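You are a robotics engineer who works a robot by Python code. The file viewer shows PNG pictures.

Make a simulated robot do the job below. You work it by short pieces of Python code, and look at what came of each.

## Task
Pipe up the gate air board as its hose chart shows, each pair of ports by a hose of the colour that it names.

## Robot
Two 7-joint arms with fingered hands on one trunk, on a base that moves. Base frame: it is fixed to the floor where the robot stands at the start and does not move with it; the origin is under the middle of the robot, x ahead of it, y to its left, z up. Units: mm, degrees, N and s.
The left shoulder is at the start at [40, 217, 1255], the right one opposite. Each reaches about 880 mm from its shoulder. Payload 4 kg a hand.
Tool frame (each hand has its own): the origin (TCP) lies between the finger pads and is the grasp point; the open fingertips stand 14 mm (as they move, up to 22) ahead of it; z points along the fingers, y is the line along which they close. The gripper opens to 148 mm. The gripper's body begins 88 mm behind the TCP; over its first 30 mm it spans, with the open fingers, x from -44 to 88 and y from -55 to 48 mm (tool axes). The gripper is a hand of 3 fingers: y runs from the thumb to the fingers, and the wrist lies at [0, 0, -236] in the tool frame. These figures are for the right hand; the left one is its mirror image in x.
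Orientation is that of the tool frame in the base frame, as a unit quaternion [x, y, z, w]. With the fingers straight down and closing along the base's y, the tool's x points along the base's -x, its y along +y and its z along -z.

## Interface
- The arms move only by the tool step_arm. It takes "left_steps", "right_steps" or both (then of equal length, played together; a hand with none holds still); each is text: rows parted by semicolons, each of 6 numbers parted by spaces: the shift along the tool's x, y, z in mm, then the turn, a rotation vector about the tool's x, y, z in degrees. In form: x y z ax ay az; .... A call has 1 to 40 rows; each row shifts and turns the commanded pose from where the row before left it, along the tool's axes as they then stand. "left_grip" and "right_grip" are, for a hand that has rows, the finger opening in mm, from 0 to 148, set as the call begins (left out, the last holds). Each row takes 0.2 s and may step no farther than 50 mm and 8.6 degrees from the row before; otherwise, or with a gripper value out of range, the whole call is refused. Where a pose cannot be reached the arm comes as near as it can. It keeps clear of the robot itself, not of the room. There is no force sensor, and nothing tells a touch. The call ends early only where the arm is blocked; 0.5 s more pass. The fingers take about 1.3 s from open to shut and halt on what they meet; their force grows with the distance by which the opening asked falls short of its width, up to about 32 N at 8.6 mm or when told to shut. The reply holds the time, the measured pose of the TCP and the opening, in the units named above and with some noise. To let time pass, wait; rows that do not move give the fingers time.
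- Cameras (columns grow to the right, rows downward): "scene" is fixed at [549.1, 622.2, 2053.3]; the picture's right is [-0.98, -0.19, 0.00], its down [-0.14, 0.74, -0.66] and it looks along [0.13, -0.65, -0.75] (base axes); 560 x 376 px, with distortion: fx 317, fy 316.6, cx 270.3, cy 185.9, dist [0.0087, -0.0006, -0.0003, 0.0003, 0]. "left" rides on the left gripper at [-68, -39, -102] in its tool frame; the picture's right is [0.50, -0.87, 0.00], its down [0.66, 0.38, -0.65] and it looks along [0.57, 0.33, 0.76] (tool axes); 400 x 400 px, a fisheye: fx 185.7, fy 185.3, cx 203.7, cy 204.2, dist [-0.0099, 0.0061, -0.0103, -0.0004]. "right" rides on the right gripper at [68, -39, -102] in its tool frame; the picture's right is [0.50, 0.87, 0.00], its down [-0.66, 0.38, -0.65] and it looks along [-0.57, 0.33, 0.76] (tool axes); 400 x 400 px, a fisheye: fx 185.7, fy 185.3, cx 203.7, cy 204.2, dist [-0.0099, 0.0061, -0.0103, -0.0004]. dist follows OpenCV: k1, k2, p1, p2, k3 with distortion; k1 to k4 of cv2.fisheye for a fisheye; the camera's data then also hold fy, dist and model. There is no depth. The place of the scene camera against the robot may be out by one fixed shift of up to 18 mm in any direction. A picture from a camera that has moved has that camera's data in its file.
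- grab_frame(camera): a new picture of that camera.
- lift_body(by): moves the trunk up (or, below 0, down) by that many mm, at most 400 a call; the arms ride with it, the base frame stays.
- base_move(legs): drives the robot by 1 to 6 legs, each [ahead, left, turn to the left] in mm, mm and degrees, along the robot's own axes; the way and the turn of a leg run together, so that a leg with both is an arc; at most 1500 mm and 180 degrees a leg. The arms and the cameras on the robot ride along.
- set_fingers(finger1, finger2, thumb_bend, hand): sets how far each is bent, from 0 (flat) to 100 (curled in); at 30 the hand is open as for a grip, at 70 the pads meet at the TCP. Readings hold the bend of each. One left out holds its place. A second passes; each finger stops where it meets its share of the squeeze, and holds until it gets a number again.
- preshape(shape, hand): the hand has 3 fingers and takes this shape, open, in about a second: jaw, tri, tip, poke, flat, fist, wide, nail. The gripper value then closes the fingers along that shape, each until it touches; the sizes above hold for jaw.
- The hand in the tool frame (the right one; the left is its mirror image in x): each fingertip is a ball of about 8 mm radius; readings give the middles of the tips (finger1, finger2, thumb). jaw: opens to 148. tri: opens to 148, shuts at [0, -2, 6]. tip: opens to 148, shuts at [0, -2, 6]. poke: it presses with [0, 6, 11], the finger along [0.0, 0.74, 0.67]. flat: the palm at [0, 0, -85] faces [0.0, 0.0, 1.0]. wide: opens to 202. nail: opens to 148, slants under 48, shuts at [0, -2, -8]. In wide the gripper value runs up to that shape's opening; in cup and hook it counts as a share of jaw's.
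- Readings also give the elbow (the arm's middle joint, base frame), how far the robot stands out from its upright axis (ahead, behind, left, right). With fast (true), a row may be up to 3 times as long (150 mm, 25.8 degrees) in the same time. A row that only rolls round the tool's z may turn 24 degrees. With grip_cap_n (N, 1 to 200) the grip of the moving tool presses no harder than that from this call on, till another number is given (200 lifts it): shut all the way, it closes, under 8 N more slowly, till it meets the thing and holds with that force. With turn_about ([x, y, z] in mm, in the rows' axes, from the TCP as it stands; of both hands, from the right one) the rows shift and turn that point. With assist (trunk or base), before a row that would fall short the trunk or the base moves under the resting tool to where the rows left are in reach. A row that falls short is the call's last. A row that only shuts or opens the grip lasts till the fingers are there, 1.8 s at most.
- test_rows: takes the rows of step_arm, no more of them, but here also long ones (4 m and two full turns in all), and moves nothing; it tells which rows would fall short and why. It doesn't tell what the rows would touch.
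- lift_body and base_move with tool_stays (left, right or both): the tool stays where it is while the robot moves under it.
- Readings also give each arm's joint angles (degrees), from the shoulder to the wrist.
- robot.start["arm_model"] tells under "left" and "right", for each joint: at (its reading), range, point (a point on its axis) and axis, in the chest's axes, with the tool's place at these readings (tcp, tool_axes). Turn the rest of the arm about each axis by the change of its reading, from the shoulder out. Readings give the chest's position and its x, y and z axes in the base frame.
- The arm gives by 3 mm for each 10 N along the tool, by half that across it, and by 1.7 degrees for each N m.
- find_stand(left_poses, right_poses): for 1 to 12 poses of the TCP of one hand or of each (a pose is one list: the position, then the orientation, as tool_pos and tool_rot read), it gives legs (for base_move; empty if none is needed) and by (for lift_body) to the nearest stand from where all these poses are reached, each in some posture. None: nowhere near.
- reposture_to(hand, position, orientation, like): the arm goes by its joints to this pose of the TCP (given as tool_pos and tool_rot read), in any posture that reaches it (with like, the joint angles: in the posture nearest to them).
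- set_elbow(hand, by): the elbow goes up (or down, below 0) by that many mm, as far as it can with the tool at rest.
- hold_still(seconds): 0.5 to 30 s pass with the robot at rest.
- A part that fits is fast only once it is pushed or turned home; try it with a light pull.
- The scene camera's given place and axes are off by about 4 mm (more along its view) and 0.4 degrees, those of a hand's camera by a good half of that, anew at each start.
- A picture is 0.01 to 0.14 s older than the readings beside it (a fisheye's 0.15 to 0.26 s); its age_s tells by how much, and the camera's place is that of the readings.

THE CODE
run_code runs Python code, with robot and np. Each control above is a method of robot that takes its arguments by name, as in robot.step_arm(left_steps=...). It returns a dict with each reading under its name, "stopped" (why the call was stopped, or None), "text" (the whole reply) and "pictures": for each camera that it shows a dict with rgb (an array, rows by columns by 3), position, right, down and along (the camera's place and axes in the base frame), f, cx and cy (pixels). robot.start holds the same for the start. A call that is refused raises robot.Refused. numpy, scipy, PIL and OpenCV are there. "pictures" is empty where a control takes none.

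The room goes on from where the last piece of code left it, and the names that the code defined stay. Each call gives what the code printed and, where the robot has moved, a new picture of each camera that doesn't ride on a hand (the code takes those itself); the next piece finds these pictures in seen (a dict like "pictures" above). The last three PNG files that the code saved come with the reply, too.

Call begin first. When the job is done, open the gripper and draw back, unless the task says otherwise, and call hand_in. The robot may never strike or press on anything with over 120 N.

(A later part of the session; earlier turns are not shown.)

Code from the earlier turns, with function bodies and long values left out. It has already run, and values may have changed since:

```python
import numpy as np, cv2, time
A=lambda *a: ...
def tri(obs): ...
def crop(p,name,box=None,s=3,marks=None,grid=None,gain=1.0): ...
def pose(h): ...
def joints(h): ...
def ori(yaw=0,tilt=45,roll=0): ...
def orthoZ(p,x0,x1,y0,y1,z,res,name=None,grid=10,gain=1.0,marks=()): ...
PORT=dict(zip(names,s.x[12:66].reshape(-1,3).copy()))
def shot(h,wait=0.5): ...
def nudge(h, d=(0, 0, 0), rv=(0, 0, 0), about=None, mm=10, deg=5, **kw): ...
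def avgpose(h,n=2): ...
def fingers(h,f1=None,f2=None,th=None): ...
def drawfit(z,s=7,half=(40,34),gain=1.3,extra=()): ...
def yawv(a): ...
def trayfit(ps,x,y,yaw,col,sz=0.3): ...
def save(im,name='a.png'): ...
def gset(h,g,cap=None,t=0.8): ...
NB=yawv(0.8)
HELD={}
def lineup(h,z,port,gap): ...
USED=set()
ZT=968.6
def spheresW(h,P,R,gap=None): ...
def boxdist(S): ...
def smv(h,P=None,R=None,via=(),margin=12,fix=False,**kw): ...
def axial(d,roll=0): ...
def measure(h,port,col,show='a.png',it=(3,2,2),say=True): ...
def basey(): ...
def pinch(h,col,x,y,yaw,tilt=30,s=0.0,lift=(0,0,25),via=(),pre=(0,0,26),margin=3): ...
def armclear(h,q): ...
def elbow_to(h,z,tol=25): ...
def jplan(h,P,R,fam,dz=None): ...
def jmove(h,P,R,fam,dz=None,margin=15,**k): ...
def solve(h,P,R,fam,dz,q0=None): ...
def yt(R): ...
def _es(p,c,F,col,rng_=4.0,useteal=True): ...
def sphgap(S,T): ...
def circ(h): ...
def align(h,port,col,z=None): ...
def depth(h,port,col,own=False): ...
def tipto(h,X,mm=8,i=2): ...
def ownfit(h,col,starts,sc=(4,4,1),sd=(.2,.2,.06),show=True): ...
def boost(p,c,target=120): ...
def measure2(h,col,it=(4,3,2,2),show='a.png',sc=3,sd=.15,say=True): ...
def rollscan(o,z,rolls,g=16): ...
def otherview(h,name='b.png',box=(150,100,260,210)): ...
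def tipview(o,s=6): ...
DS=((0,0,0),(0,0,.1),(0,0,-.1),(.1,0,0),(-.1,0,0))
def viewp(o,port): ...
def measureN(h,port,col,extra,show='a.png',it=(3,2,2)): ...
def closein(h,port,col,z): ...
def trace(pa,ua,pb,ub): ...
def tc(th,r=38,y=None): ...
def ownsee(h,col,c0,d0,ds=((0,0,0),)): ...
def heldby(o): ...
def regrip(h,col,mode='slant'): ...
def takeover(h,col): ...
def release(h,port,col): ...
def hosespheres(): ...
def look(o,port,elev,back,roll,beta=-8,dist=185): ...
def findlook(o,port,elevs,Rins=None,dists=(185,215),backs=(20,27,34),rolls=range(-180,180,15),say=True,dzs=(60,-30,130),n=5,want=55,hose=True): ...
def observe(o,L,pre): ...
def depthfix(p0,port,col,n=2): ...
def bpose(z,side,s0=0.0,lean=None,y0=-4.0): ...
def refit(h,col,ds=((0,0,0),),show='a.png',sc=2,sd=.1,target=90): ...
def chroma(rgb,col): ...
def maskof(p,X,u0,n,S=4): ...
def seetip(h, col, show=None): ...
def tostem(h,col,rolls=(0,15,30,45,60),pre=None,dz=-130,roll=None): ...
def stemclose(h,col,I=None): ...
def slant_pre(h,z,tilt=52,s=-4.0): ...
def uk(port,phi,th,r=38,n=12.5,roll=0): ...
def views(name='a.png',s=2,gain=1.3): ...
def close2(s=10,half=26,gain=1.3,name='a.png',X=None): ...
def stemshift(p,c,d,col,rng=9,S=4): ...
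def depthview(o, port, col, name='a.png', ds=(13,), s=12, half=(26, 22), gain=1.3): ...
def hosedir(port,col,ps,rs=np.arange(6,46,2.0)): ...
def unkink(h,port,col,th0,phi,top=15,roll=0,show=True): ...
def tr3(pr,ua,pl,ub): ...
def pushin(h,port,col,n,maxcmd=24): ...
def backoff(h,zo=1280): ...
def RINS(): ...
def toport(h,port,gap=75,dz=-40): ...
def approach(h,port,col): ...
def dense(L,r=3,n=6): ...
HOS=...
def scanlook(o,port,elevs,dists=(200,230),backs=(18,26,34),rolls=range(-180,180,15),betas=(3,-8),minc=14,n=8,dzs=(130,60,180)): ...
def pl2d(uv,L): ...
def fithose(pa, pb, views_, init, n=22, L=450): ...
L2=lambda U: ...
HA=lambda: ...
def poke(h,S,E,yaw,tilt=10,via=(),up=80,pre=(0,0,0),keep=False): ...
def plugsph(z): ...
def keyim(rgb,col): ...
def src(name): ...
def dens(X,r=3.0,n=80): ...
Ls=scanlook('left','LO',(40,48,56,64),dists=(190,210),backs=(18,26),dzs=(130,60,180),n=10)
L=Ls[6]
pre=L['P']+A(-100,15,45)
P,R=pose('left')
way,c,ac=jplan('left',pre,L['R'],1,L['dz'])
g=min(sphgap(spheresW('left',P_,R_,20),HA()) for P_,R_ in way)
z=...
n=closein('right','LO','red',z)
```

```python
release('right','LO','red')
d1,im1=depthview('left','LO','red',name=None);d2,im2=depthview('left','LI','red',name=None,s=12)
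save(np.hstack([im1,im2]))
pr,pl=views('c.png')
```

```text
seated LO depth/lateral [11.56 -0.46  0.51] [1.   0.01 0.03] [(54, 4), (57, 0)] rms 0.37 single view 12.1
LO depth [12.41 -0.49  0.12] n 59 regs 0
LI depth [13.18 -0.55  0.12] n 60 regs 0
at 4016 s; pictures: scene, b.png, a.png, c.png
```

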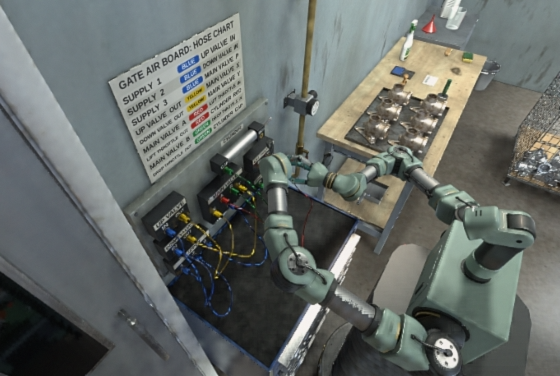

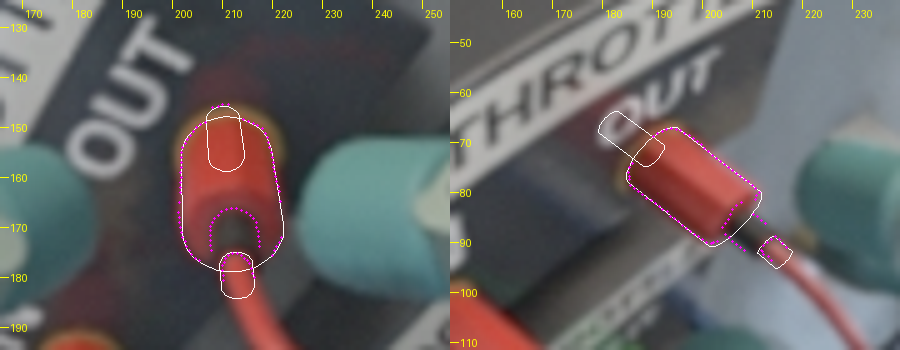

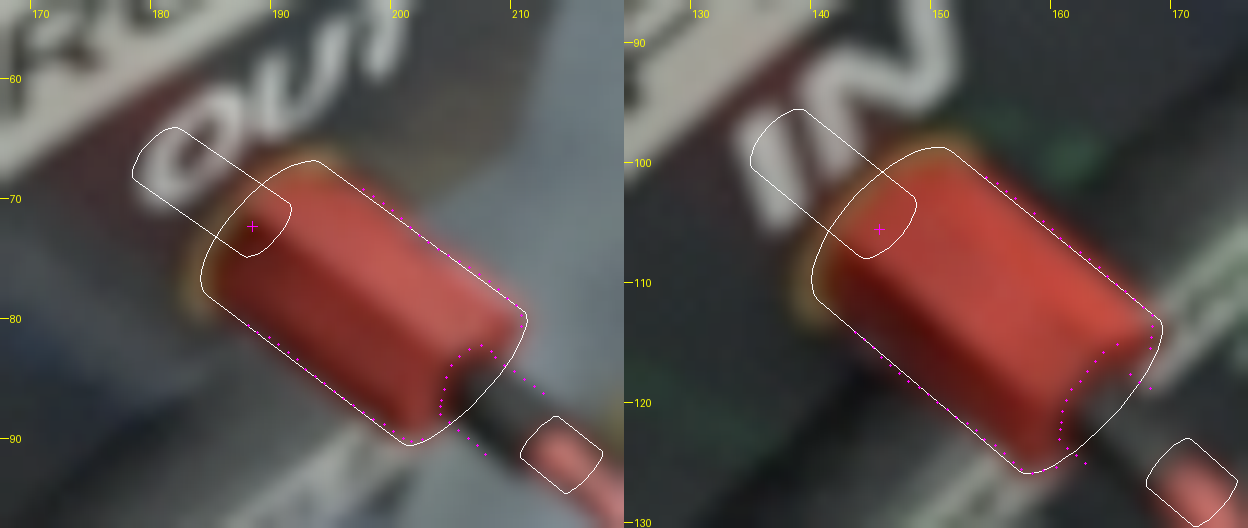

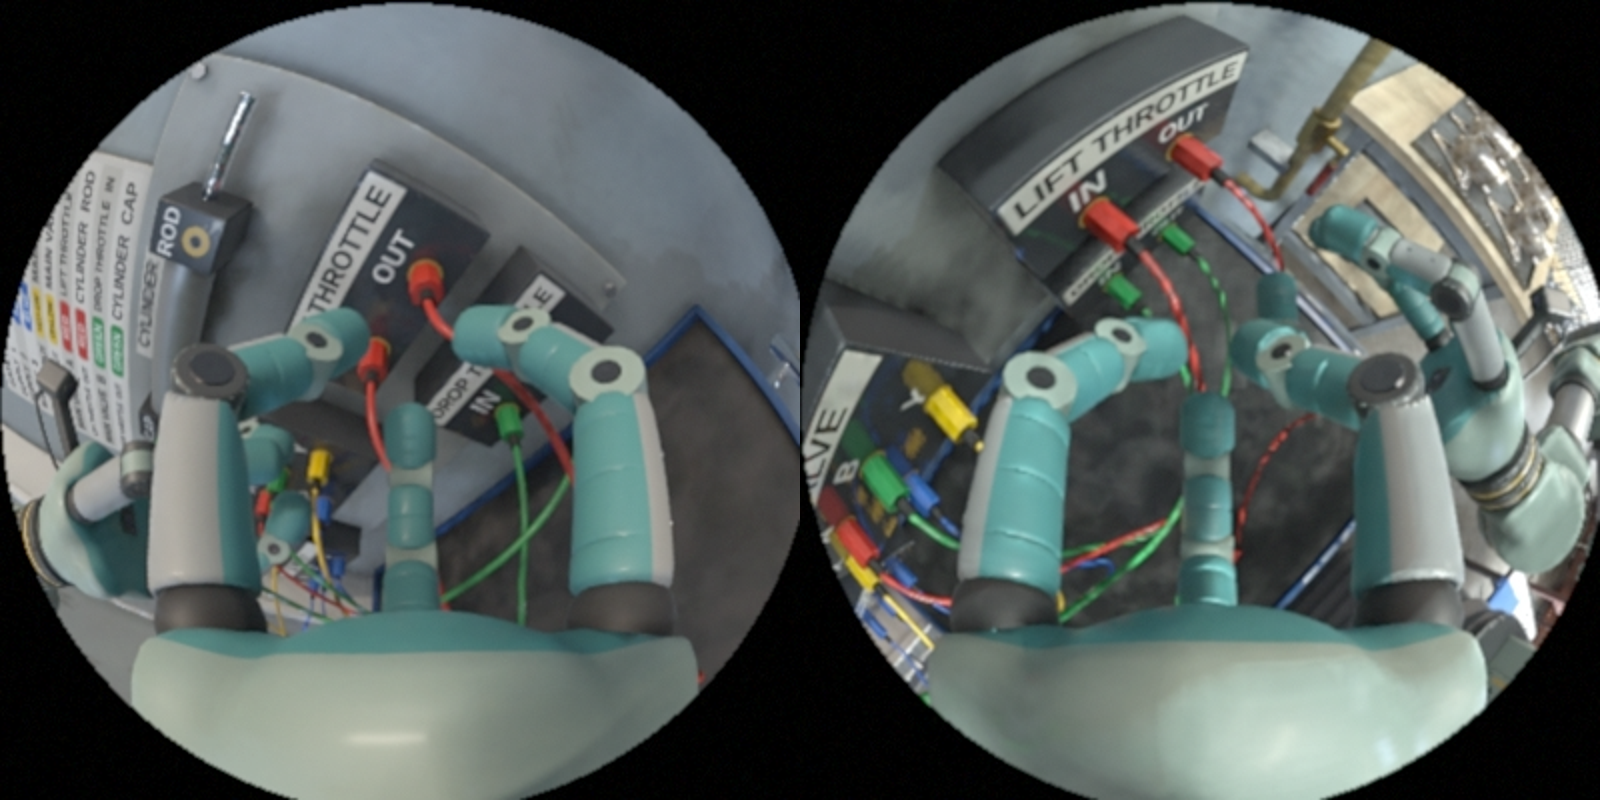

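```python
P,R=pose('left');smv('left',A(490,380,1290),R,via=[(P+A(-100,15,45),R)])
nudge('right',(-40,0,30),mm=15);gset('right',44,t=0.5)
jmove('right',A(490,110,1250),ori(85,38),1,0)
pr,pl=views()
save(np.array(orthoZ(pl,400,720,-40,450,ZT,0.6,grid=50,gain=1.3)),'b.png')
```

```text
left at [ 487.73  388.94 1290.5 ] err [-2.27  8.94  0.5 ] [-0.1  -0.07 -0.15] gap 19.5
left at [ 487.73  388.94 1290.5 ] err [-2.27  8.94  0.5 ] [-0.1  -0.07 -0.15] gap 19.5 q [120.  59. -85. 116. -88.  82. -65.]
q [  82.   43.  -78.  130.   32. -100.  -69.] -> [  86.   41.  -47.  106. -107.  113.  -51.] box [ 490.   64. 1250.] [ 643.  110. 1254.] hand clr {} arm clr {}
right at [ 490.51  109.45 1250.7 ] err [ 0.51 -0.55  0.7 ] [ 0.03 -0.01  0.25] gap 43.7 q [ 135.   46. -119.  106.  -54.   66.  -59.]
elbow [ 284.71 -238.64 1437.2 ]
at 4027 s; pictures: scene, a.png, b.png
```

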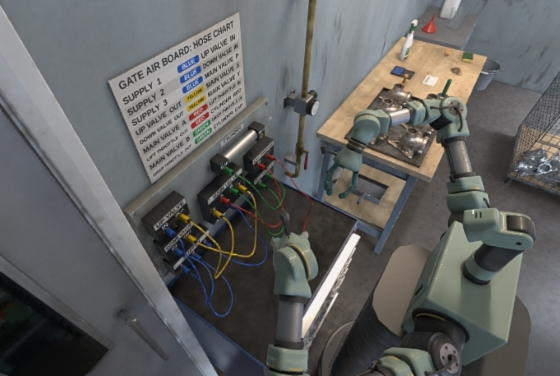

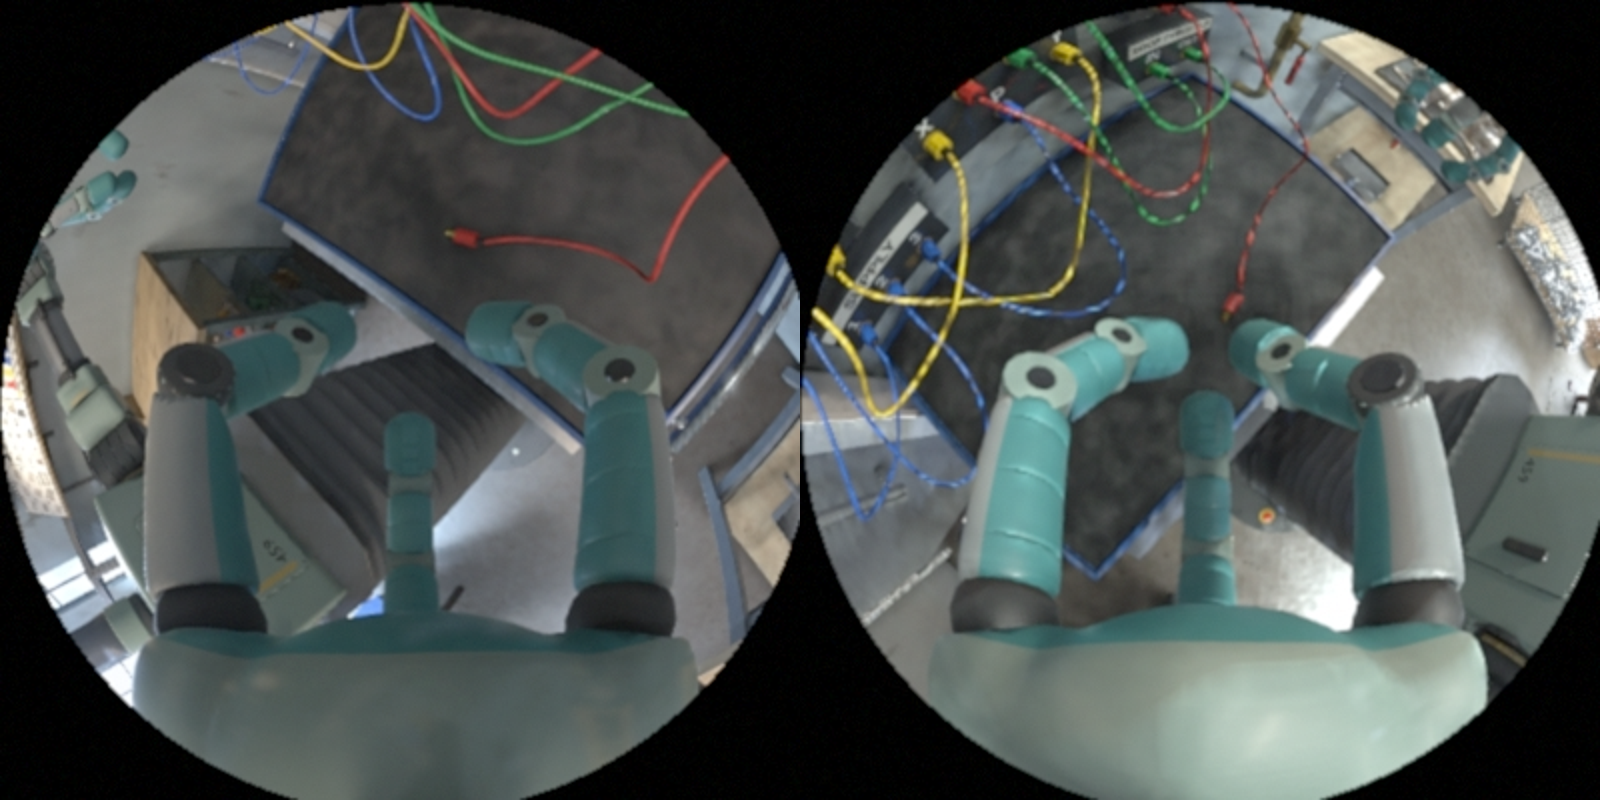

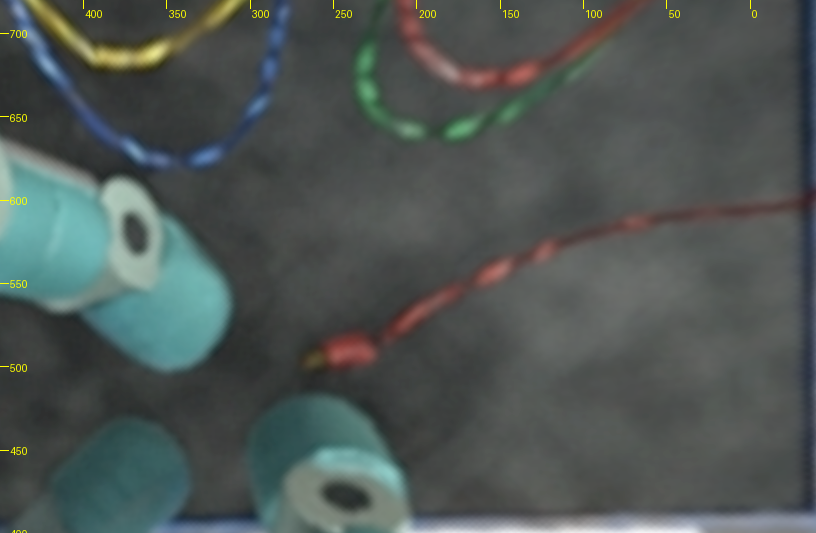

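```python
zr=trayfit([pr,pl],510,240,106,'red')
B,er=tri([(pr,A(326,139.5)),(pl,A(254,77.5))]);print(B,er)
HR=dens(np.array([PORT['LO']-NB*34,(715,60,1195),(670,55,1135),B,(570,110,975),(540,190,966)],float))
for sb in(0,-10):
  for tilt in(39,44):
    OPT['sbias']=sb;P,R=slant_pre('right',zr,tilt,-3);S=spheresW('right',P,R,44)
    print(sb,tilt,yt(R),{k:round(sphgap(S,v)) for k,v in HOS.items()},'own hose',round(sphgap(S,HR[:55])),[(dz,round(solve('right',P,R,1,dz,joints('right'))[1])) for dz in(-130,-30,60)])
OPT['sbias']=0
```

```text
plug [510.56 241.87 968.7 ] yaw 106.9 [(24, 7), (16, 7)] rms 0.39
[ 577.53   59.86 1070.41] [1.7, 1.0]
0 39 [107.  39.   0.] {'Y': 93, 'P': 104, 'X': 189, 'B': 3, 'A': -2, 'C': 49} own hose 44 [(-130, 48), (-30, 46), (60, 17)]
0 44 [107.  44.   0.] {'Y': 101, 'P': 111, 'X': 197, 'B': -2, 'A': -4, 'C': 48} own hose 25 [(-130, 50), (-30, 43), (60, 13)]
-10 39 [97. 39. -0.] {'Y': 106, 'P': 118, 'X': 202, 'B': 4, 'A': 3, 'C': 51} own hose 52 [(-130, 46), (-30, 46), (60, 18)]
-10 44 [97. 44. -0.] {'Y': 115, 'P': 126, 'X': 211, 'B': 1, 'A': 6, 'C': 51} own hose 39 [(-130, 46), (-30, 43), (60, 15)]
at 4027 s; pictures: none, as the robot has not moved
```

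```python
for sb,tilt in((-10,33),(-15,36),(-20,39),(-10,28)):
    OPT['sbias']=sb;P,R=slant_pre('right',zr,tilt,-3);print('right',sb,tilt,[round(sphgap(spheresW('right',P+A(0,0,h),R,44),HA())) for h in(0,17,26)])
for tilt in(31,38):
    OPT['sbias']=180;P,R=slant_pre('left',zr,tilt,3);print('left',tilt,yt(R),[round(sphgap(spheresW('left',P+A(0,0,h),R,44),HA())) for h in(0,17,26)],[(dz,round(solve('left',P,R,1,dz,joints('left'))[1])) for dz in(-130,-30,60)])
OPT['sbias']=0
for c,yw in(((470,215),125),((475,225),115),((465,200),135)):
    P,R=slant_pre('right',dict(c=A(*c,ZT),d=yawv(yw)),39,-3);S=spheresW('right',P,R,44);print(c,yw,round(sphgap(S,HA())),round(sphgap(S,HR[:55])))
```

```text
right -10 33 [3, 8, 13]
right -15 36 [6, 8, 11]
right -20 39 [9, 12, 13]
right -10 28 [7, 12, 17]
left 31 [-73.  31.   0.] [24, 33, 37] [(-130, 31), (-30, 32), (60, 24)]
left 38 [-73.  38.   0.] [33, 40, 44] [(-130, 30), (-30, 30), (60, 19)]
(470, 215) 125 30 40
(475, 225) 115 26 49
(465, 200) 135 37 33
at 4027 s; pictures: none, as the robot has not moved
```

```python
smv('right',A(480,20,1270),ori(80,40))
OPT['sbias']=180
gset('left',44,cap=12)
P,R=slant_pre('left',zr,36,3)
jmove('left',P+A(-20,5,80),R,1,-30);elbow_to('left',1230)
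z=pinch('left','red',510.6,241.9,106.9,tilt=36,s=3,lift=(0,0,14),pre=(-5,0,26))
OPT['sbias']=0
```

```text
right at [ 475.98   21.09 1269.5 ] err [-4.02  1.09 -0.5 ] [-0.12 -0.14  0.38] gap 43.7 q [ 141.   59. -122.  107.  -59.   76.  -64.]
q [120.  59. -85. 116. -88.  82. -65.] -> [  84.   40.  -83.  120. -116.   70.  -12.] box [ 488.  247. 1059.] [ 490.  365. 1254.] hand clr {} arm clr {}
left at [ 493.44  244.74 1053.9 ] err [ 3.01 -2.57 -4.86] [ 0.08  0.01 -0.34] gap 44.4
left at [ 493.44  244.74 1053.9 ] err [ 3.01 -2.57 -4.86] [ 0.08  0.01 -0.34] gap 44.4 q [  92.   40.  -94.  121. -112.   59.   -7.]
elbow [ 375.58  645.07 1265.7 ]
left at [ 504.89  242.16 1006.4 ] err [-0.57 -0.18  1.64] [0.17 0.07 0.13] gap 44.4 q [  80.   38.  -88.  117. -119.   63.  -11.]
plug [509.13 241.01 968.64] yaw 104.4 [(44, 34)] rms 0.33
down [1.06 1.69 0.04] [-15.9   8.2   5.9  15.    9.2   5.6   0.  -18.4   5.9]
closed [-12.8   5.2   6.1  14.1   7.    5.    0.2 -13.5   5.4] [66.0, 66.0, 66.0]
held [-13.7   5.3   5.4  14.3   4.2   4.8   0.  -15.1   3.9] [0.43 3.75 7.86] [-0.    0.81 -0.59]
at 4056 s; pictures: scene, a.png
```

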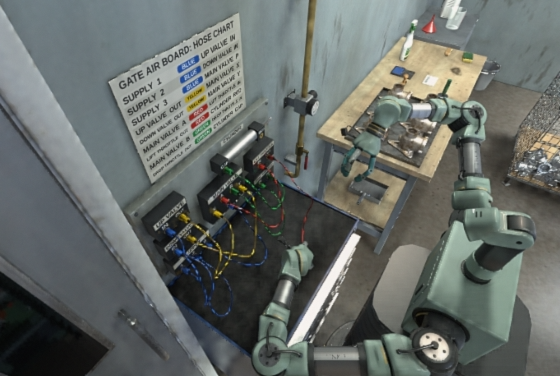

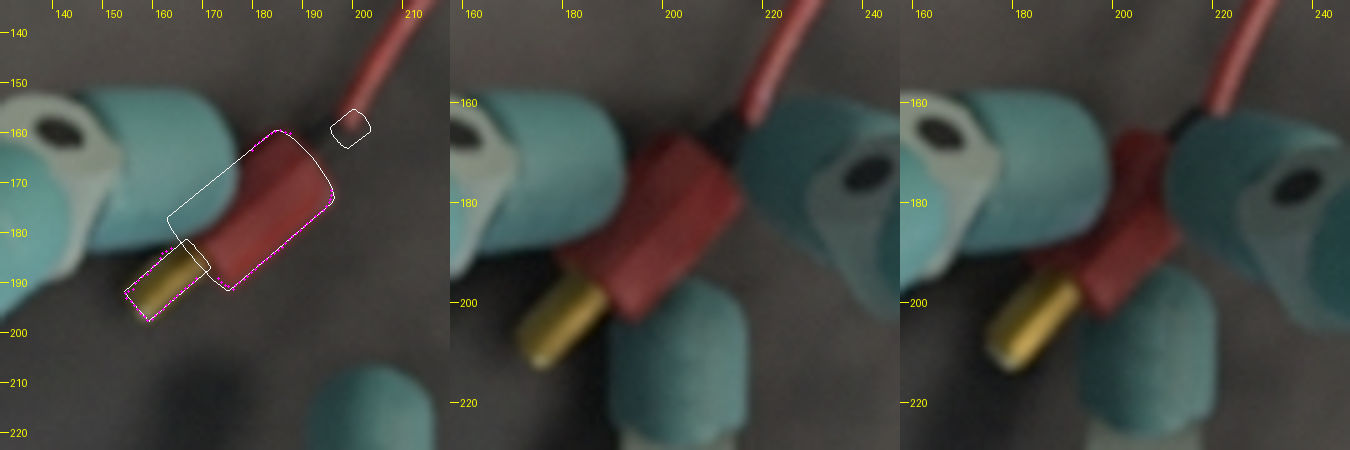

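```python
P,R=pose('left');z0=HELD['z']
smv('left',A(466,212,P[2]),ori(-68,36),margin=2,mm=6,deg=3)
nudge('left',(0,0,z0+1.0-avgpose('left',2)[0][2]),mm=3)
fingers('left',61,61,62);gset('left',30,t=0.6);nudge('left',(0,0,30),mm=8)
gset('left',50,t=0.5);P,R=pose('left');smv('left',A(480,400,1240),ori(-75,42),via=[(P+A(0,15,60),R)])
smv('right',A(470,140,1170),ori(100,38))
pr=shot('right');zr=trayfit([pr],468,212,118,'red');save(drawfit(zr,6,half=(50,50),gain=1.3))
for sb in(0,-10):
    OPT['sbias']=sb;P,R=slant_pre('right',zr,39,-3);S=spheresW('right',P,R,44);print(sb,round(sphgap(S,HA())),round(sphgap(S,HR[:55])),{k:round(v) for k,v in boxdist(S).items() if v<25})
OPT['sbias']=0
```

```text
left at [465.99 212.66 990.9 ] err [-0.01  0.66 -0.7 ] [0.03 0.22 0.03] gap 8.7 q [  77.   35.  -88.  126. -136.   68.    8.]
left bend [62.0, 62.0, 62.0] tips [[-20.3, 12.3, 5.5], [20.9, 11.6, 6.5], [-0.2, -23.1, 5.8]]
left at [ 477.79  399.14 1238.3 ] err [-2.21 -0.86 -1.7 ] [-0.25 -0.26 -0.12] gap 49.3 q [ 99.  62. -70. 114. -86.  87. -44.]
right at [ 472.16  143.46 1168.  ] err [ 2.16  3.46 -2.  ] [0.3  0.15 0.08] gap 43.7 q [ 123.   42. -118.  109.  -54.   61.  -71.]
plug [467.59 210.71 968.62] yaw 116.3 [(36, 11)] rms 0.34
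0 34 46 {'tray': -4}
-10 38 53 {'tray': -4, 'rimF': 21}
at 4071 s; pictures: scene, a.png
```

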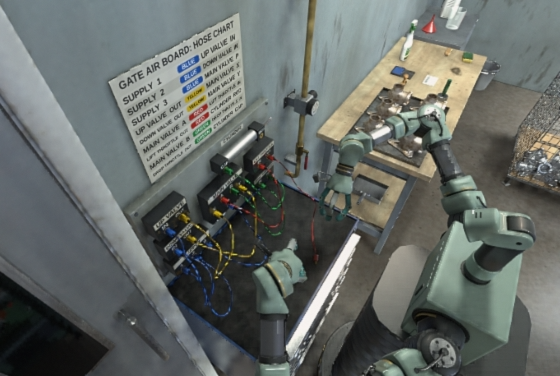

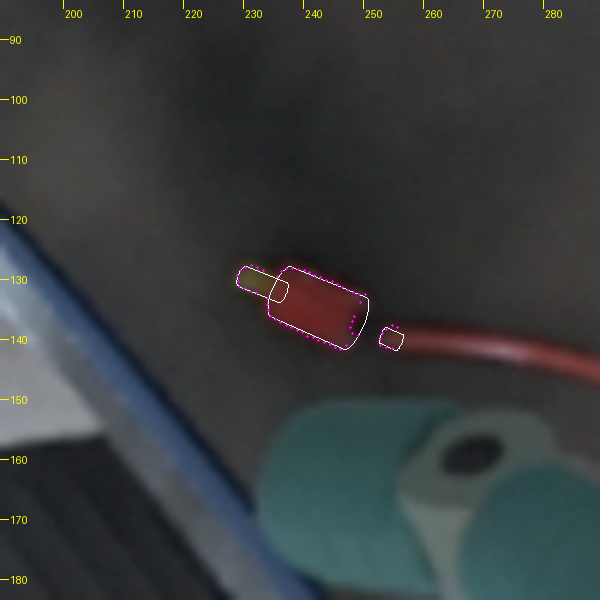

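```python
P,R=slant_pre('right',zr,40,-3.5)
jmove('right',P+A(-10,-5,80),R,1,-30);elbow_to('right',1230)
z=pinch('right','red',467.6,210.7,116.3,tilt=40,s=-3.5,lift=(0,0,25),pre=(0,0,26))
```

```text
q [ 123.   42. -118.  109.  -54.   61.  -71.] -> [ 84.  35. -84. 103. -86.  80. -76.] box [ 458.  158. 1059.] [ 468.  204. 1141.] hand clr {} arm clr {}
right at [ 459.18  197.86 1060.4 ] err [ 0.88 -6.4   1.48] [-0.57  0.08  0.17] gap 43.7
right at [ 459.18  197.86 1060.4 ] err [ 0.88 -6.4   1.48] [-0.57  0.08  0.17] gap 43.7 q [ 107.   32. -116.  104.  -56.   58.  -86.]
elbow [ 393.02 -167.28 1335.  ]
right at [ 468.01  208.96 1003.9 ] err [-0.3  -0.29 -1.02] [-0.08 -0.12 -0.1 ] gap 43.7 q [ 80.  33. -87. 100. -88.  76. -78.]
plug [467.85 209.35 969.31] yaw 115.3 [(55, 29)] rms 0.56
down [ 0.31 -0.09  0.08] [ 16.    9.3   5.9 -16.2   8.    6.1   0.4 -19.7   5.9]
closed [ 13.4   5.6   5.  -14.2   5.8   6.1   0.5 -11.9   4.7] [66.0, 66.0, 67.0]
held [ 14.4   4.9   4.7 -13.9   4.6   4.8  -0.1 -14.8   4.7] [-0.07  3.43  6.5 ] [ 0.   -0.77  0.64]
at 4096 s; pictures: scene, a.png
```

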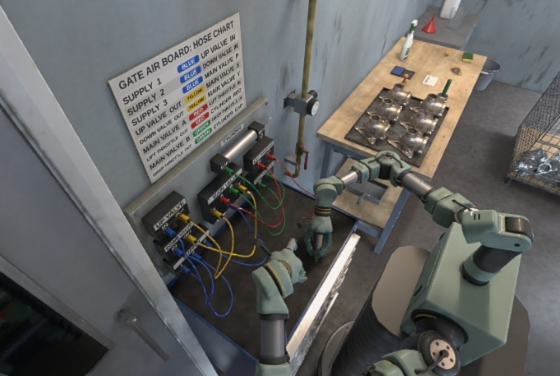

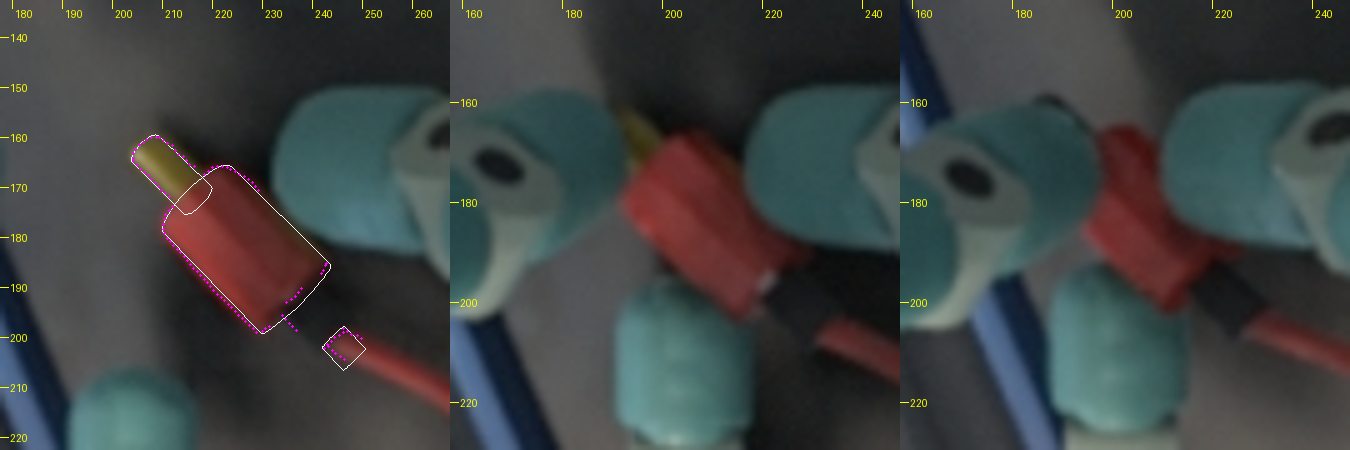

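```python
P,R=pose('right')
smv('right',A(495,180,1150),ori(88,40),via=[(P+A(0,-3,30),R)],margin=3)
P,R=pose('right');c=P+R.apply(HELD['c']);d=R.apply(HELD['d'])
c,d,z=ownsee('right','red',c,d,DS);save(drawfit(z,5,half=(45,45),gain=1.4),'b.png')
print('room',round(sphgap(spheresW('right',P,axial(d,0),34),HA())),round(sphgap(spheresW('left',c+d*30,axial(-d,60),20),HA())))
gset('left',19)
tostem('right','red',pre=A(480,basey()+150,1230))
```

```text
right at [ 495.42  179.72 1147.2 ] err [ 0.42 -0.28 -2.8 ] [-0.02 -0.14 -0.34] gap 9.3 q [ 93.  42. -79. 112. -92.  74. -39.]
own view: plug at [1.04 1.75 8.05] [-0.06 -0.78  0.62] moved [1.41 2.38 0.07] size says 0.4 farther [(34, 0)] rms 0.44
room 84 68
in hand [0.96 1.8  8.28] [-0.05 -0.79  0.62] [(34, 3)] world d [-0.01  1.    0.03]
rolls {0: -8.4, 15: -7.7, 30: -5.5, 45: -2.5, 60: 0.7} -> 60
left at [ 479.63  367.81 1233.8 ] err [-0.37 -2.61  3.8 ] [ 0.05 -0.14 -0.07] gap 18.3 q [102.  58. -73. 115. -86.  83. -38.]
q [102.  58. -73. 115. -86.  83. -38.] -> [  53.   53.  -55.  110.  -46.   50. -145.] box [ 480.  294. 1153.] [ 480.  361. 1226.] hand clr {} arm clr {}
left at [ 483.42  297.58 1152.6 ] err [ 3.03  3.47 -0.78] [ 0.32 -0.12  0.37] gap 18.3 q [  49.   52.  -48.  111.  -53.   52. -141.]
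elbow [ 269.12  708.97 1105.  ]
left at [ 496.31  252.72 1143.  ] err [ 0.36 -1.41  0.92] [ 0.06 -0.11 -0.18] gap 18.3 q [  51.   46.  -52.  109.  -57.   49. -137.]
tip in other [ 1.87 -0.56 42.9 ] shifts [ 0. -0.] [0.5 2.5] scores 0.08 0.26 off [-0.03  1.38]
tip in other [-1.58  0.61 22.25] shifts [0. 0.] [1.25 1.25] scores 0.08 0.37 off [0.89 0.5 ]
tip in other [-0.61  0.56  6.32] shifts [0. 0.] [1.  1.5] scores 0.09 0.35 off [0.62 0.69]
tip in other [1.18 0.42 3.45] shifts [0. 0.] [0.5 1.5] scores 0.08 0.37 off [0.16 0.79]
tip in other [-1.1  -0.31  0.59] shifts [0. 0.] [1.75 0.5 ] scores 0.09 0.36 off [ 1.49 -0.04]
stem grip [-9.7  6.2  6.2  7.3  4.5  5.2 -0.9 -8.1  4.9] radius 9.5 e [ 1.02  0.03 -0.02]
at 4119 s; pictures: scene, b.png, a.png
```

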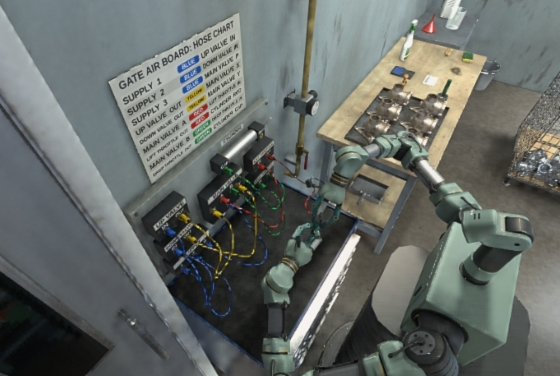

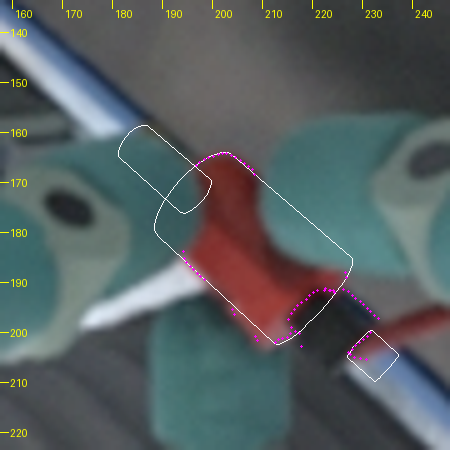

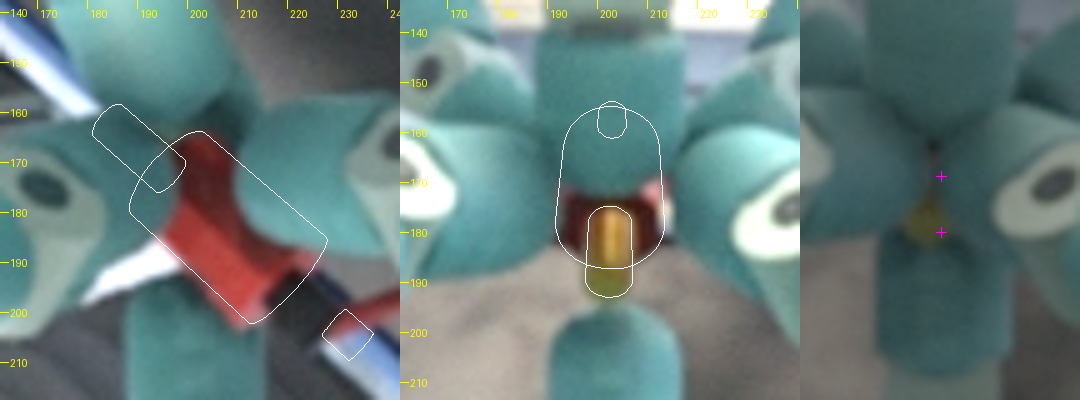

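```python
z=regrip('right','red','slant')
pr,pl=shot('right'),shot('left',0)
save(np.hstack([np.array(crop(pr,None,(100,80,300,280),s=3,gain=1.3)),np.array(crop(pl,None,(100,80,300,280),s=3,gain=1.5))]),'b.png')
```

```text
own view: plug at [-0.12  1.69  8.18] [ 0.11 -0.78  0.62] moved [-1.77  0.18  1.06] size says 1.7 farther [(58, 0)] rms 0.34
right at [ 494.92  172.53 1149.5 ] err [-0.21 -1.11  1.34] [-0.17  0.08 -0.2 ] gap 22.7 q [ 58.  44. -43. 117. -98.  72. -44.]
right at [ 493.94  169.5  1140.2 ] err [0.01 0.27 0.5 ] [ 0.08 -0.26  0.12] gap 33.5 q [ 32.  39. -26. 116. -80.  54. -64.]
own view: plug at [-0.93  1.87 13.79] [-0.09 -0.02  1.  ] moved [-1.   -1.01 -2.13] size says 0.8 farther [(20, 0)] rms 0.37
own view: plug at [ 0.19 -1.56  9.29] [-0.03 -0.05  1.  ] moved [0.21 0.33 0.83] size says 1.4 farther [(14, 0)] rms 0.41
own view: plug at [0.73 0.25 8.64] [-0.04 -0.05  1.  ] moved [0.13 0.38 1.07] size says 0.3 farther [(21, 0)] rms 0.42
at 4131 s; pictures: scene, a.png, b.png
```

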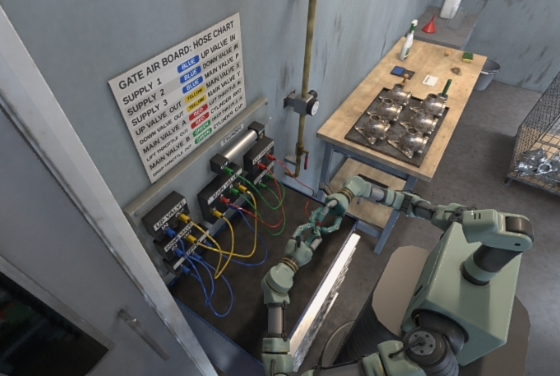

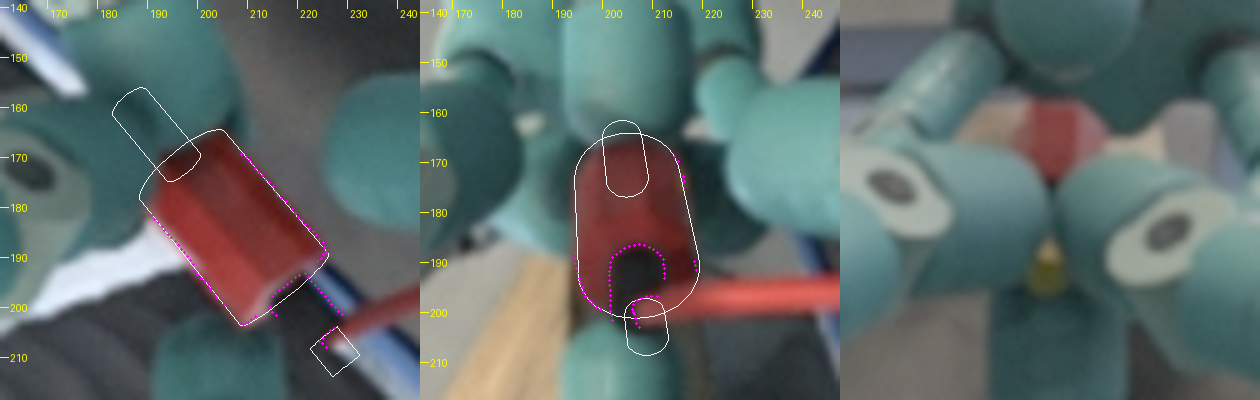

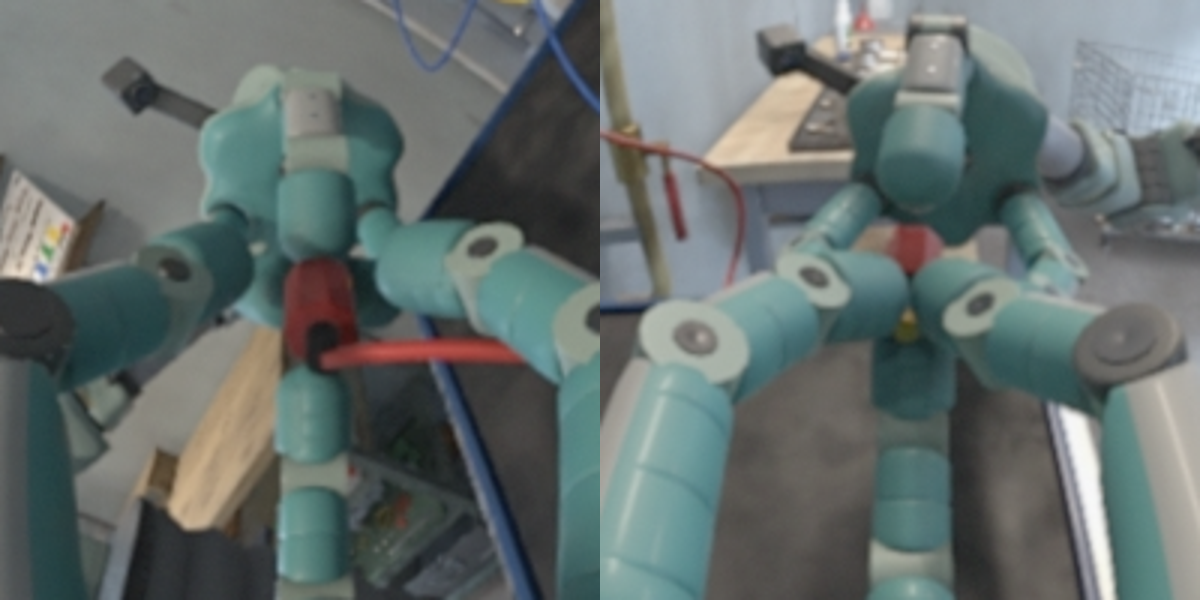

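```python
save(takeover('right','red'),'b.png')
P,R=pose('left');smv('left',P+A(-15,70,130),R);smv('left',A(480,400,1320),R)
R=pose('right')[1]
smv('right',A(540,100,1340),ori(70,88),via=[(A(500,140,1220),R)],mm=15)
elbow_to('right',1250)
OPT['roll']=0
jmove('right',PORT['ROD']-NB*(34+75),RINS(),-1,0);elbow_to('right',1260)
pl=shot('left');save(np.array(crop(pl,None,s=2,gain=1.3)))
Ls=scanlook('left','ROD',(35,45,55,64),dists=(190,210),backs=(18,26),dzs=(130,60,180),n=10)
PL=np.vstack([np.r_[PORT[p]-NB*g,9] for p in USED for g in(6,14,22,30)])
SR=spheresW('right',*pose('right'),14)
for i,L in enumerate(Ls):
    pre=L['P']+A(-100,15,45)
    g=[round(sphgap(spheresW('left',pre+(L['P']-pre)*t,L['R'],20),np.vstack([HA(),PL]))) for t in(0,.33,.66,1)]
    g2=min(sphgap(spheresW('left',pre+(L['P']-pre)*t,L['R'],20),SR) for t in(0,.33,.66,1))
    print(i,L['a'],g,round(g2))
```

```text
closed [ 12.1   7.7   6.4 -10.9   6.6   6.4  -0.4 -12.2   6.8] radius 13.1 [0.9  0.86]
left at [ 478.94  325.92 1270.7 ] err [-0.63  0.68 -0.8 ] [-0.03 -0.08  0.08] gap 30.2 q [  62.   56.  -44.  111.  -50.   57. -128.]
left at [ 482.09  400.77 1321.5 ] err [2.09 0.77 1.5 ] [0.06 0.05 0.05] gap 30.2 q [  66.   61.  -39.  102.  -48.   73. -133.]
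right at [ 539.69  102.21 1341.2 ] err [-0.31  2.21  1.2 ] [0.08 0.08 0.33] gap 9.3 q [ 62.  48. -26. 113. -86.  58. -32.]
q [ 84.  62. -63. 113. -52.  34. -45.] -> [  88.   31.  -67.  118.   46. -107.  -76.] box [ 550.  101. 1342.] [ 680.  102. 1346.] hand clr {} arm clr {}
right at [ 683.08   99.18 1344.5 ] err [ 3.13 -1.79 -1.79] [-0.2   0.18  0.13] gap 9.3 q [ 121.   33. -109.  118.   49.  -92.  -50.]
elbow [ 360.38 -168.6  1405.6 ]
288 clear poses
(55, 18, 60, 3, 190) clr 31 dz 130 [ 108.   -0.  -45.   31. -137.  110. -121.] m 23 [ 713.  197. 1366.] [-60.  42.  60.]
(35, 18, 45, -8, 190) clr 35 dz 130 [ 111.   17.  -88.   52.  -74.   79. -101.] m 40 [ 696.  215. 1327.] [-70.  49.  43.]
(45, 18, 45, -8, 190) clr 36 dz 130 [ 109.    8.  -65.   40. -111.  106. -105.] m 31 [ 690.  212. 1348.] [-68.  40.  43.]
(35, 18, 30, 3, 210) clr 32 dz 130 [112.  23. -90.  66. -67.  59. -73.] m 46 [ 689.  201. 1350.] [-66.  60.  31.]
(35, 18, 45, 3, 210) clr 35 dz 130 [112.  22. -93.  61. -61.  60. -95.] m 45 [ 703.  211. 1344.] [-67.  60.  45.]
(45, 18, 45, 3, 210) clr 40 dz 130 [110.  16. -76.  53. -90.  82. -91.] m 39 [ 698.  206. 1364.] [-64.  51.  46.]
(55, 18, 45, 3, 210) clr 33 dz 130 [ 108.    3.  -48.   42. -134.  111.  -99.] m 26 [ 692.  196. 1383.] [-58.  42.  46.]
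(55, 18, 60, 3, 210) clr 43 dz 130 [ 107.   -2.  -29.   31. -157.  119. -127.] m 7 [ 707.  207. 1382.] [-60.  42.  60.]
(45, 18, 60, 3, 210) clr 30 dz 130 [ 110.   13.  -76.   45.  -89.   86. -113.] m 36 [ 715.  216. 1362.] [-65.  51.  60.]
(35, 18, -60, -8, 210) clr 33 dz 130 [ 107.    2.  -40.   38. -115.  100.    2.] m 25 [ 667.  142. 1450.] [-75.  61. -64.]
0 (55, 18, 60, 3, 190) [128, 99, 71, 45] 54
1 (35, 18, 45, -8, 190) [94, 64, 42, 28] 48
2 (45, 18, 45, -8, 190) [116, 88, 65, 50] 52
3 (35, 18, 30, 3, 210) [111, 80, 55, 38] 49
4 (35, 18, 45, 3, 210) [102, 73, 51, 31] 57
5 (45, 18, 45, 3, 210) [125, 98, 75, 51] 60
6 (55, 18, 45, 3, 210) [145, 120, 100, 78] 60
7 (55, 18, 60, 3, 210) [136, 107, 80, 51] 69
8 (45, 18, 60, 3, 210) [115, 83, 52, 21] 70
9 (35, 18, -60, -8, 210) [180, 151, 123, 97] 41
at 4154 s; pictures: scene, b.png, a.png
```

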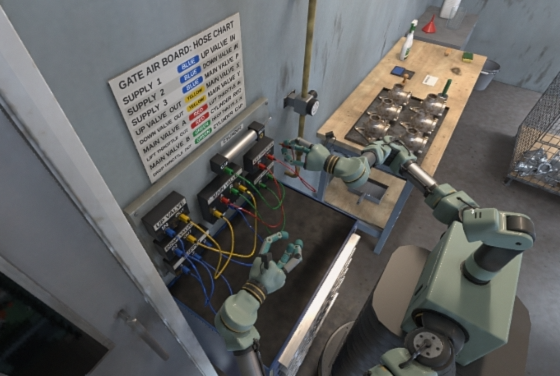

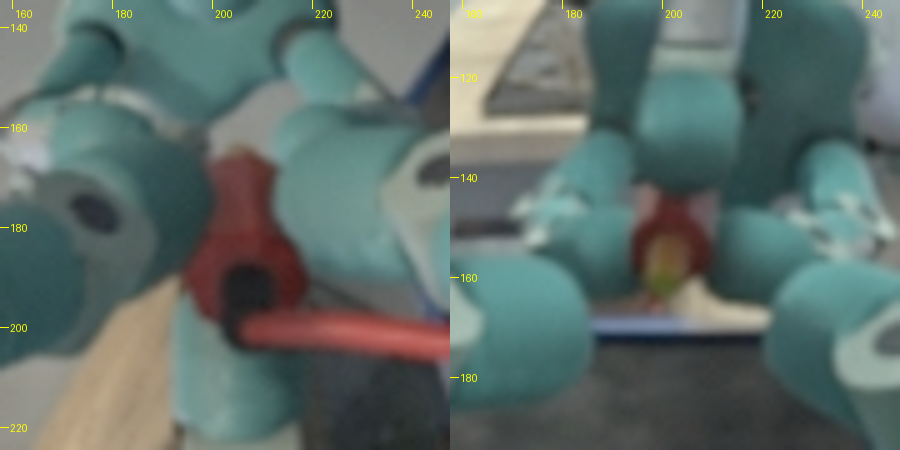

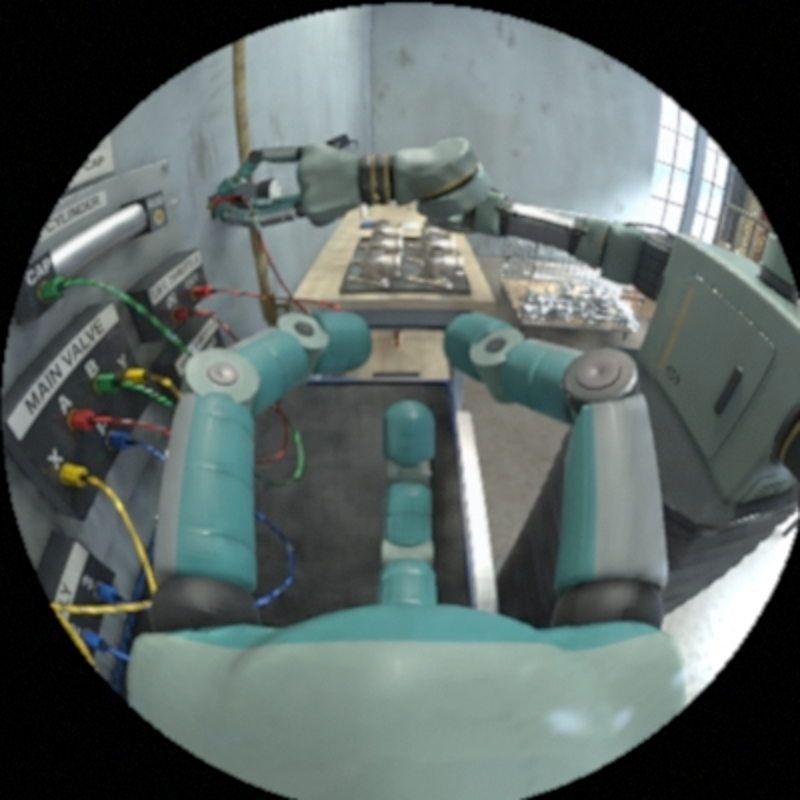

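```python
L=Ls[5];pre=L['P']+A(-100,15,35)
gset('left',19)
way,c,ac=jplan('left',pre,L['R'],1,L['dz']);g=min(sphgap(spheresW('left',P_,R_,20),HA()) for P_,R_ in way);print('hoses',g)
if g>15:
    observe('left',L,pre)
    z=approach('right','ROD','red')
```

```text
q [  66.   61.  -41.  103.  -47.   72. -134.] -> [ 110.   26.  -66.   81. -100.   88.  -71.] box [ 499.  221. 1332.] [ 598.  374. 1399.] hand clr {} arm clr {}
hoses 113.01000941505015
q [  66.   61.  -41.  103.  -47.   72. -134.] -> [ 110.   26.  -66.   81. -100.   88.  -71.] box [ 499.  221. 1332.] [ 598.  374. 1399.] hand clr {} arm clr {}
left at [ 596.7   221.38 1397.2 ] err [-1.52  0.12 -1.95] [-0.21  0.35 -0.01] gap 18.4 q [115.  28. -74.  82. -92.  81. -70.]
elbow [ 372.05  582.47 1405.3 ]
left at [ 700.34  205.47 1362.4 ] err [ 2.12 -0.78 -1.75] [ 0.18 -0.08 -0.14] gap 18.4 q [110.  16. -77.  54. -90.  82. -90.]
right at [ 723.36  102.48 1350.1 ] err [1.42 0.93 3.81] [ 0.15 -0.15 -0.41] gap 9.1 q [ 92.  30. -72. 109.  42. -97. -78.]
tip-port [-32.43   1.48   4.19] d [ 1.    0.04 -0.01] [(29, 6), (21, 27)] rms 0.83 ring 72 72 held tip [-0.38 -1.26 33.65] [-0.03 -0.03  1.  ] px [203.42 165.2 ]
tip-port [-32.07   1.27  -1.31] d [1.   0.03 0.  ] [(30, 7), (20, 26)] rms 0.85 ring 72 72 held tip [-0.44 -1.48 33.89] [-0.03 -0.03  1.  ] px [203.15 164.99]
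Traceback (most recent call last):
  File "code432", line 6, in <module>
    z=approach('right','ROD','red')
Exception: poor fit
at 4165 s; pictures: scene, c.png
```

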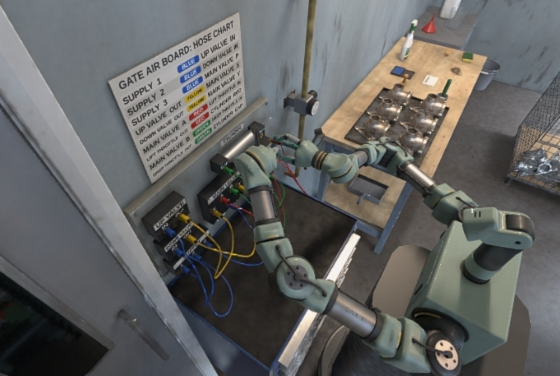

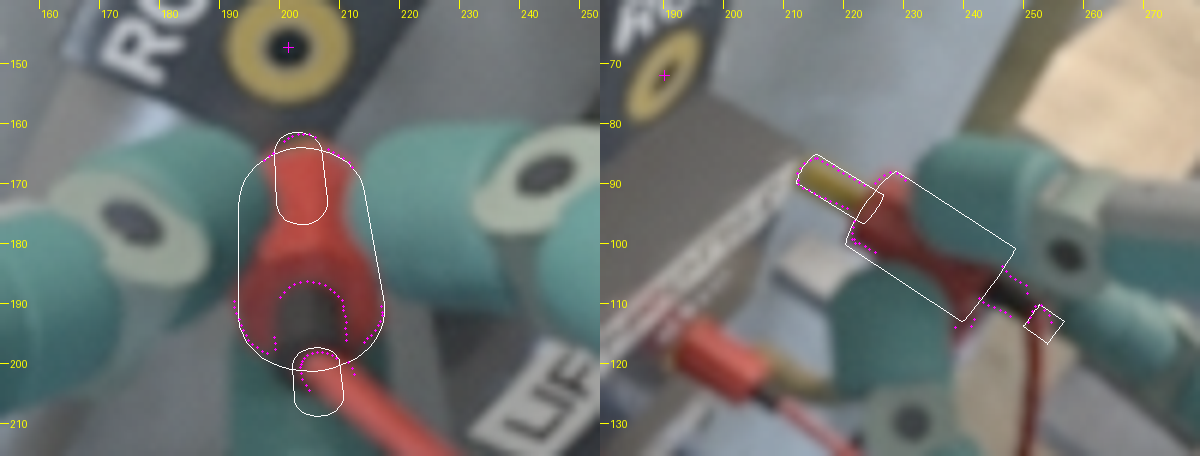

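```python
OPT['nohose']=True
z=measure('right','ROD','red',show=None);lineup('right',z,'ROD',32)
z=measure('right','ROD','red',show=None);save(drawfit(z,6,half=(50,38),gain=1.5,extra=[PORT['ROD']]),'c.png')
if z['rms']<0.85 and np.abs(z['e'][1:]).max()<3: n=closein('right','ROD','red',z)
```

```text
tip-port [-31.37   1.16  -2.66] d [ 1.    0.03 -0.04] [(28, 4), (20, 25)] rms 0.54 ring 72 72 held tip [-0.5  -0.11 34.58] [-0.03  0.    1.  ] px [204.54 165.36]
tip-port [-32.59  -0.17   0.92] d [1.   0.02 0.01] [(27, 2), (21, 26)] rms 0.69 ring 72 72 held tip [-0.17 -0.66 33.86] [-0.03 -0.    1.  ] px [204.17 165.19]
near [-12.81  -1.01  -0.92] own [-12.91  -1.08  -0.87] ringn 44 72 [(23, 22)] miss [0.0, 0.0] tcp [-46.69  -1.56  -2.39]
near [-8.37  0.68 -0.27] own [-7.57  0.91 -0.33] ringn 37 63 [(19, 22)] miss [0.2, 0.2] tcp [-41.61   1.09  -0.89]
near [-8.43  0.85 -0.22] own [-7.68  1.08 -0.3 ] ringn 38 63 [(19, 22)] miss [0.2, 0.1] tcp [-41.71   1.05  -0.89]
near [-3.36 -0.31 -0.16] own [-2.51  0.11 -0.46] ringn 31 56 [(18, 10)] miss [0.1, 0.1] tcp [-35.72   0.17  -2.09]
at 4171 s; pictures: scene, c.png, a.png
```

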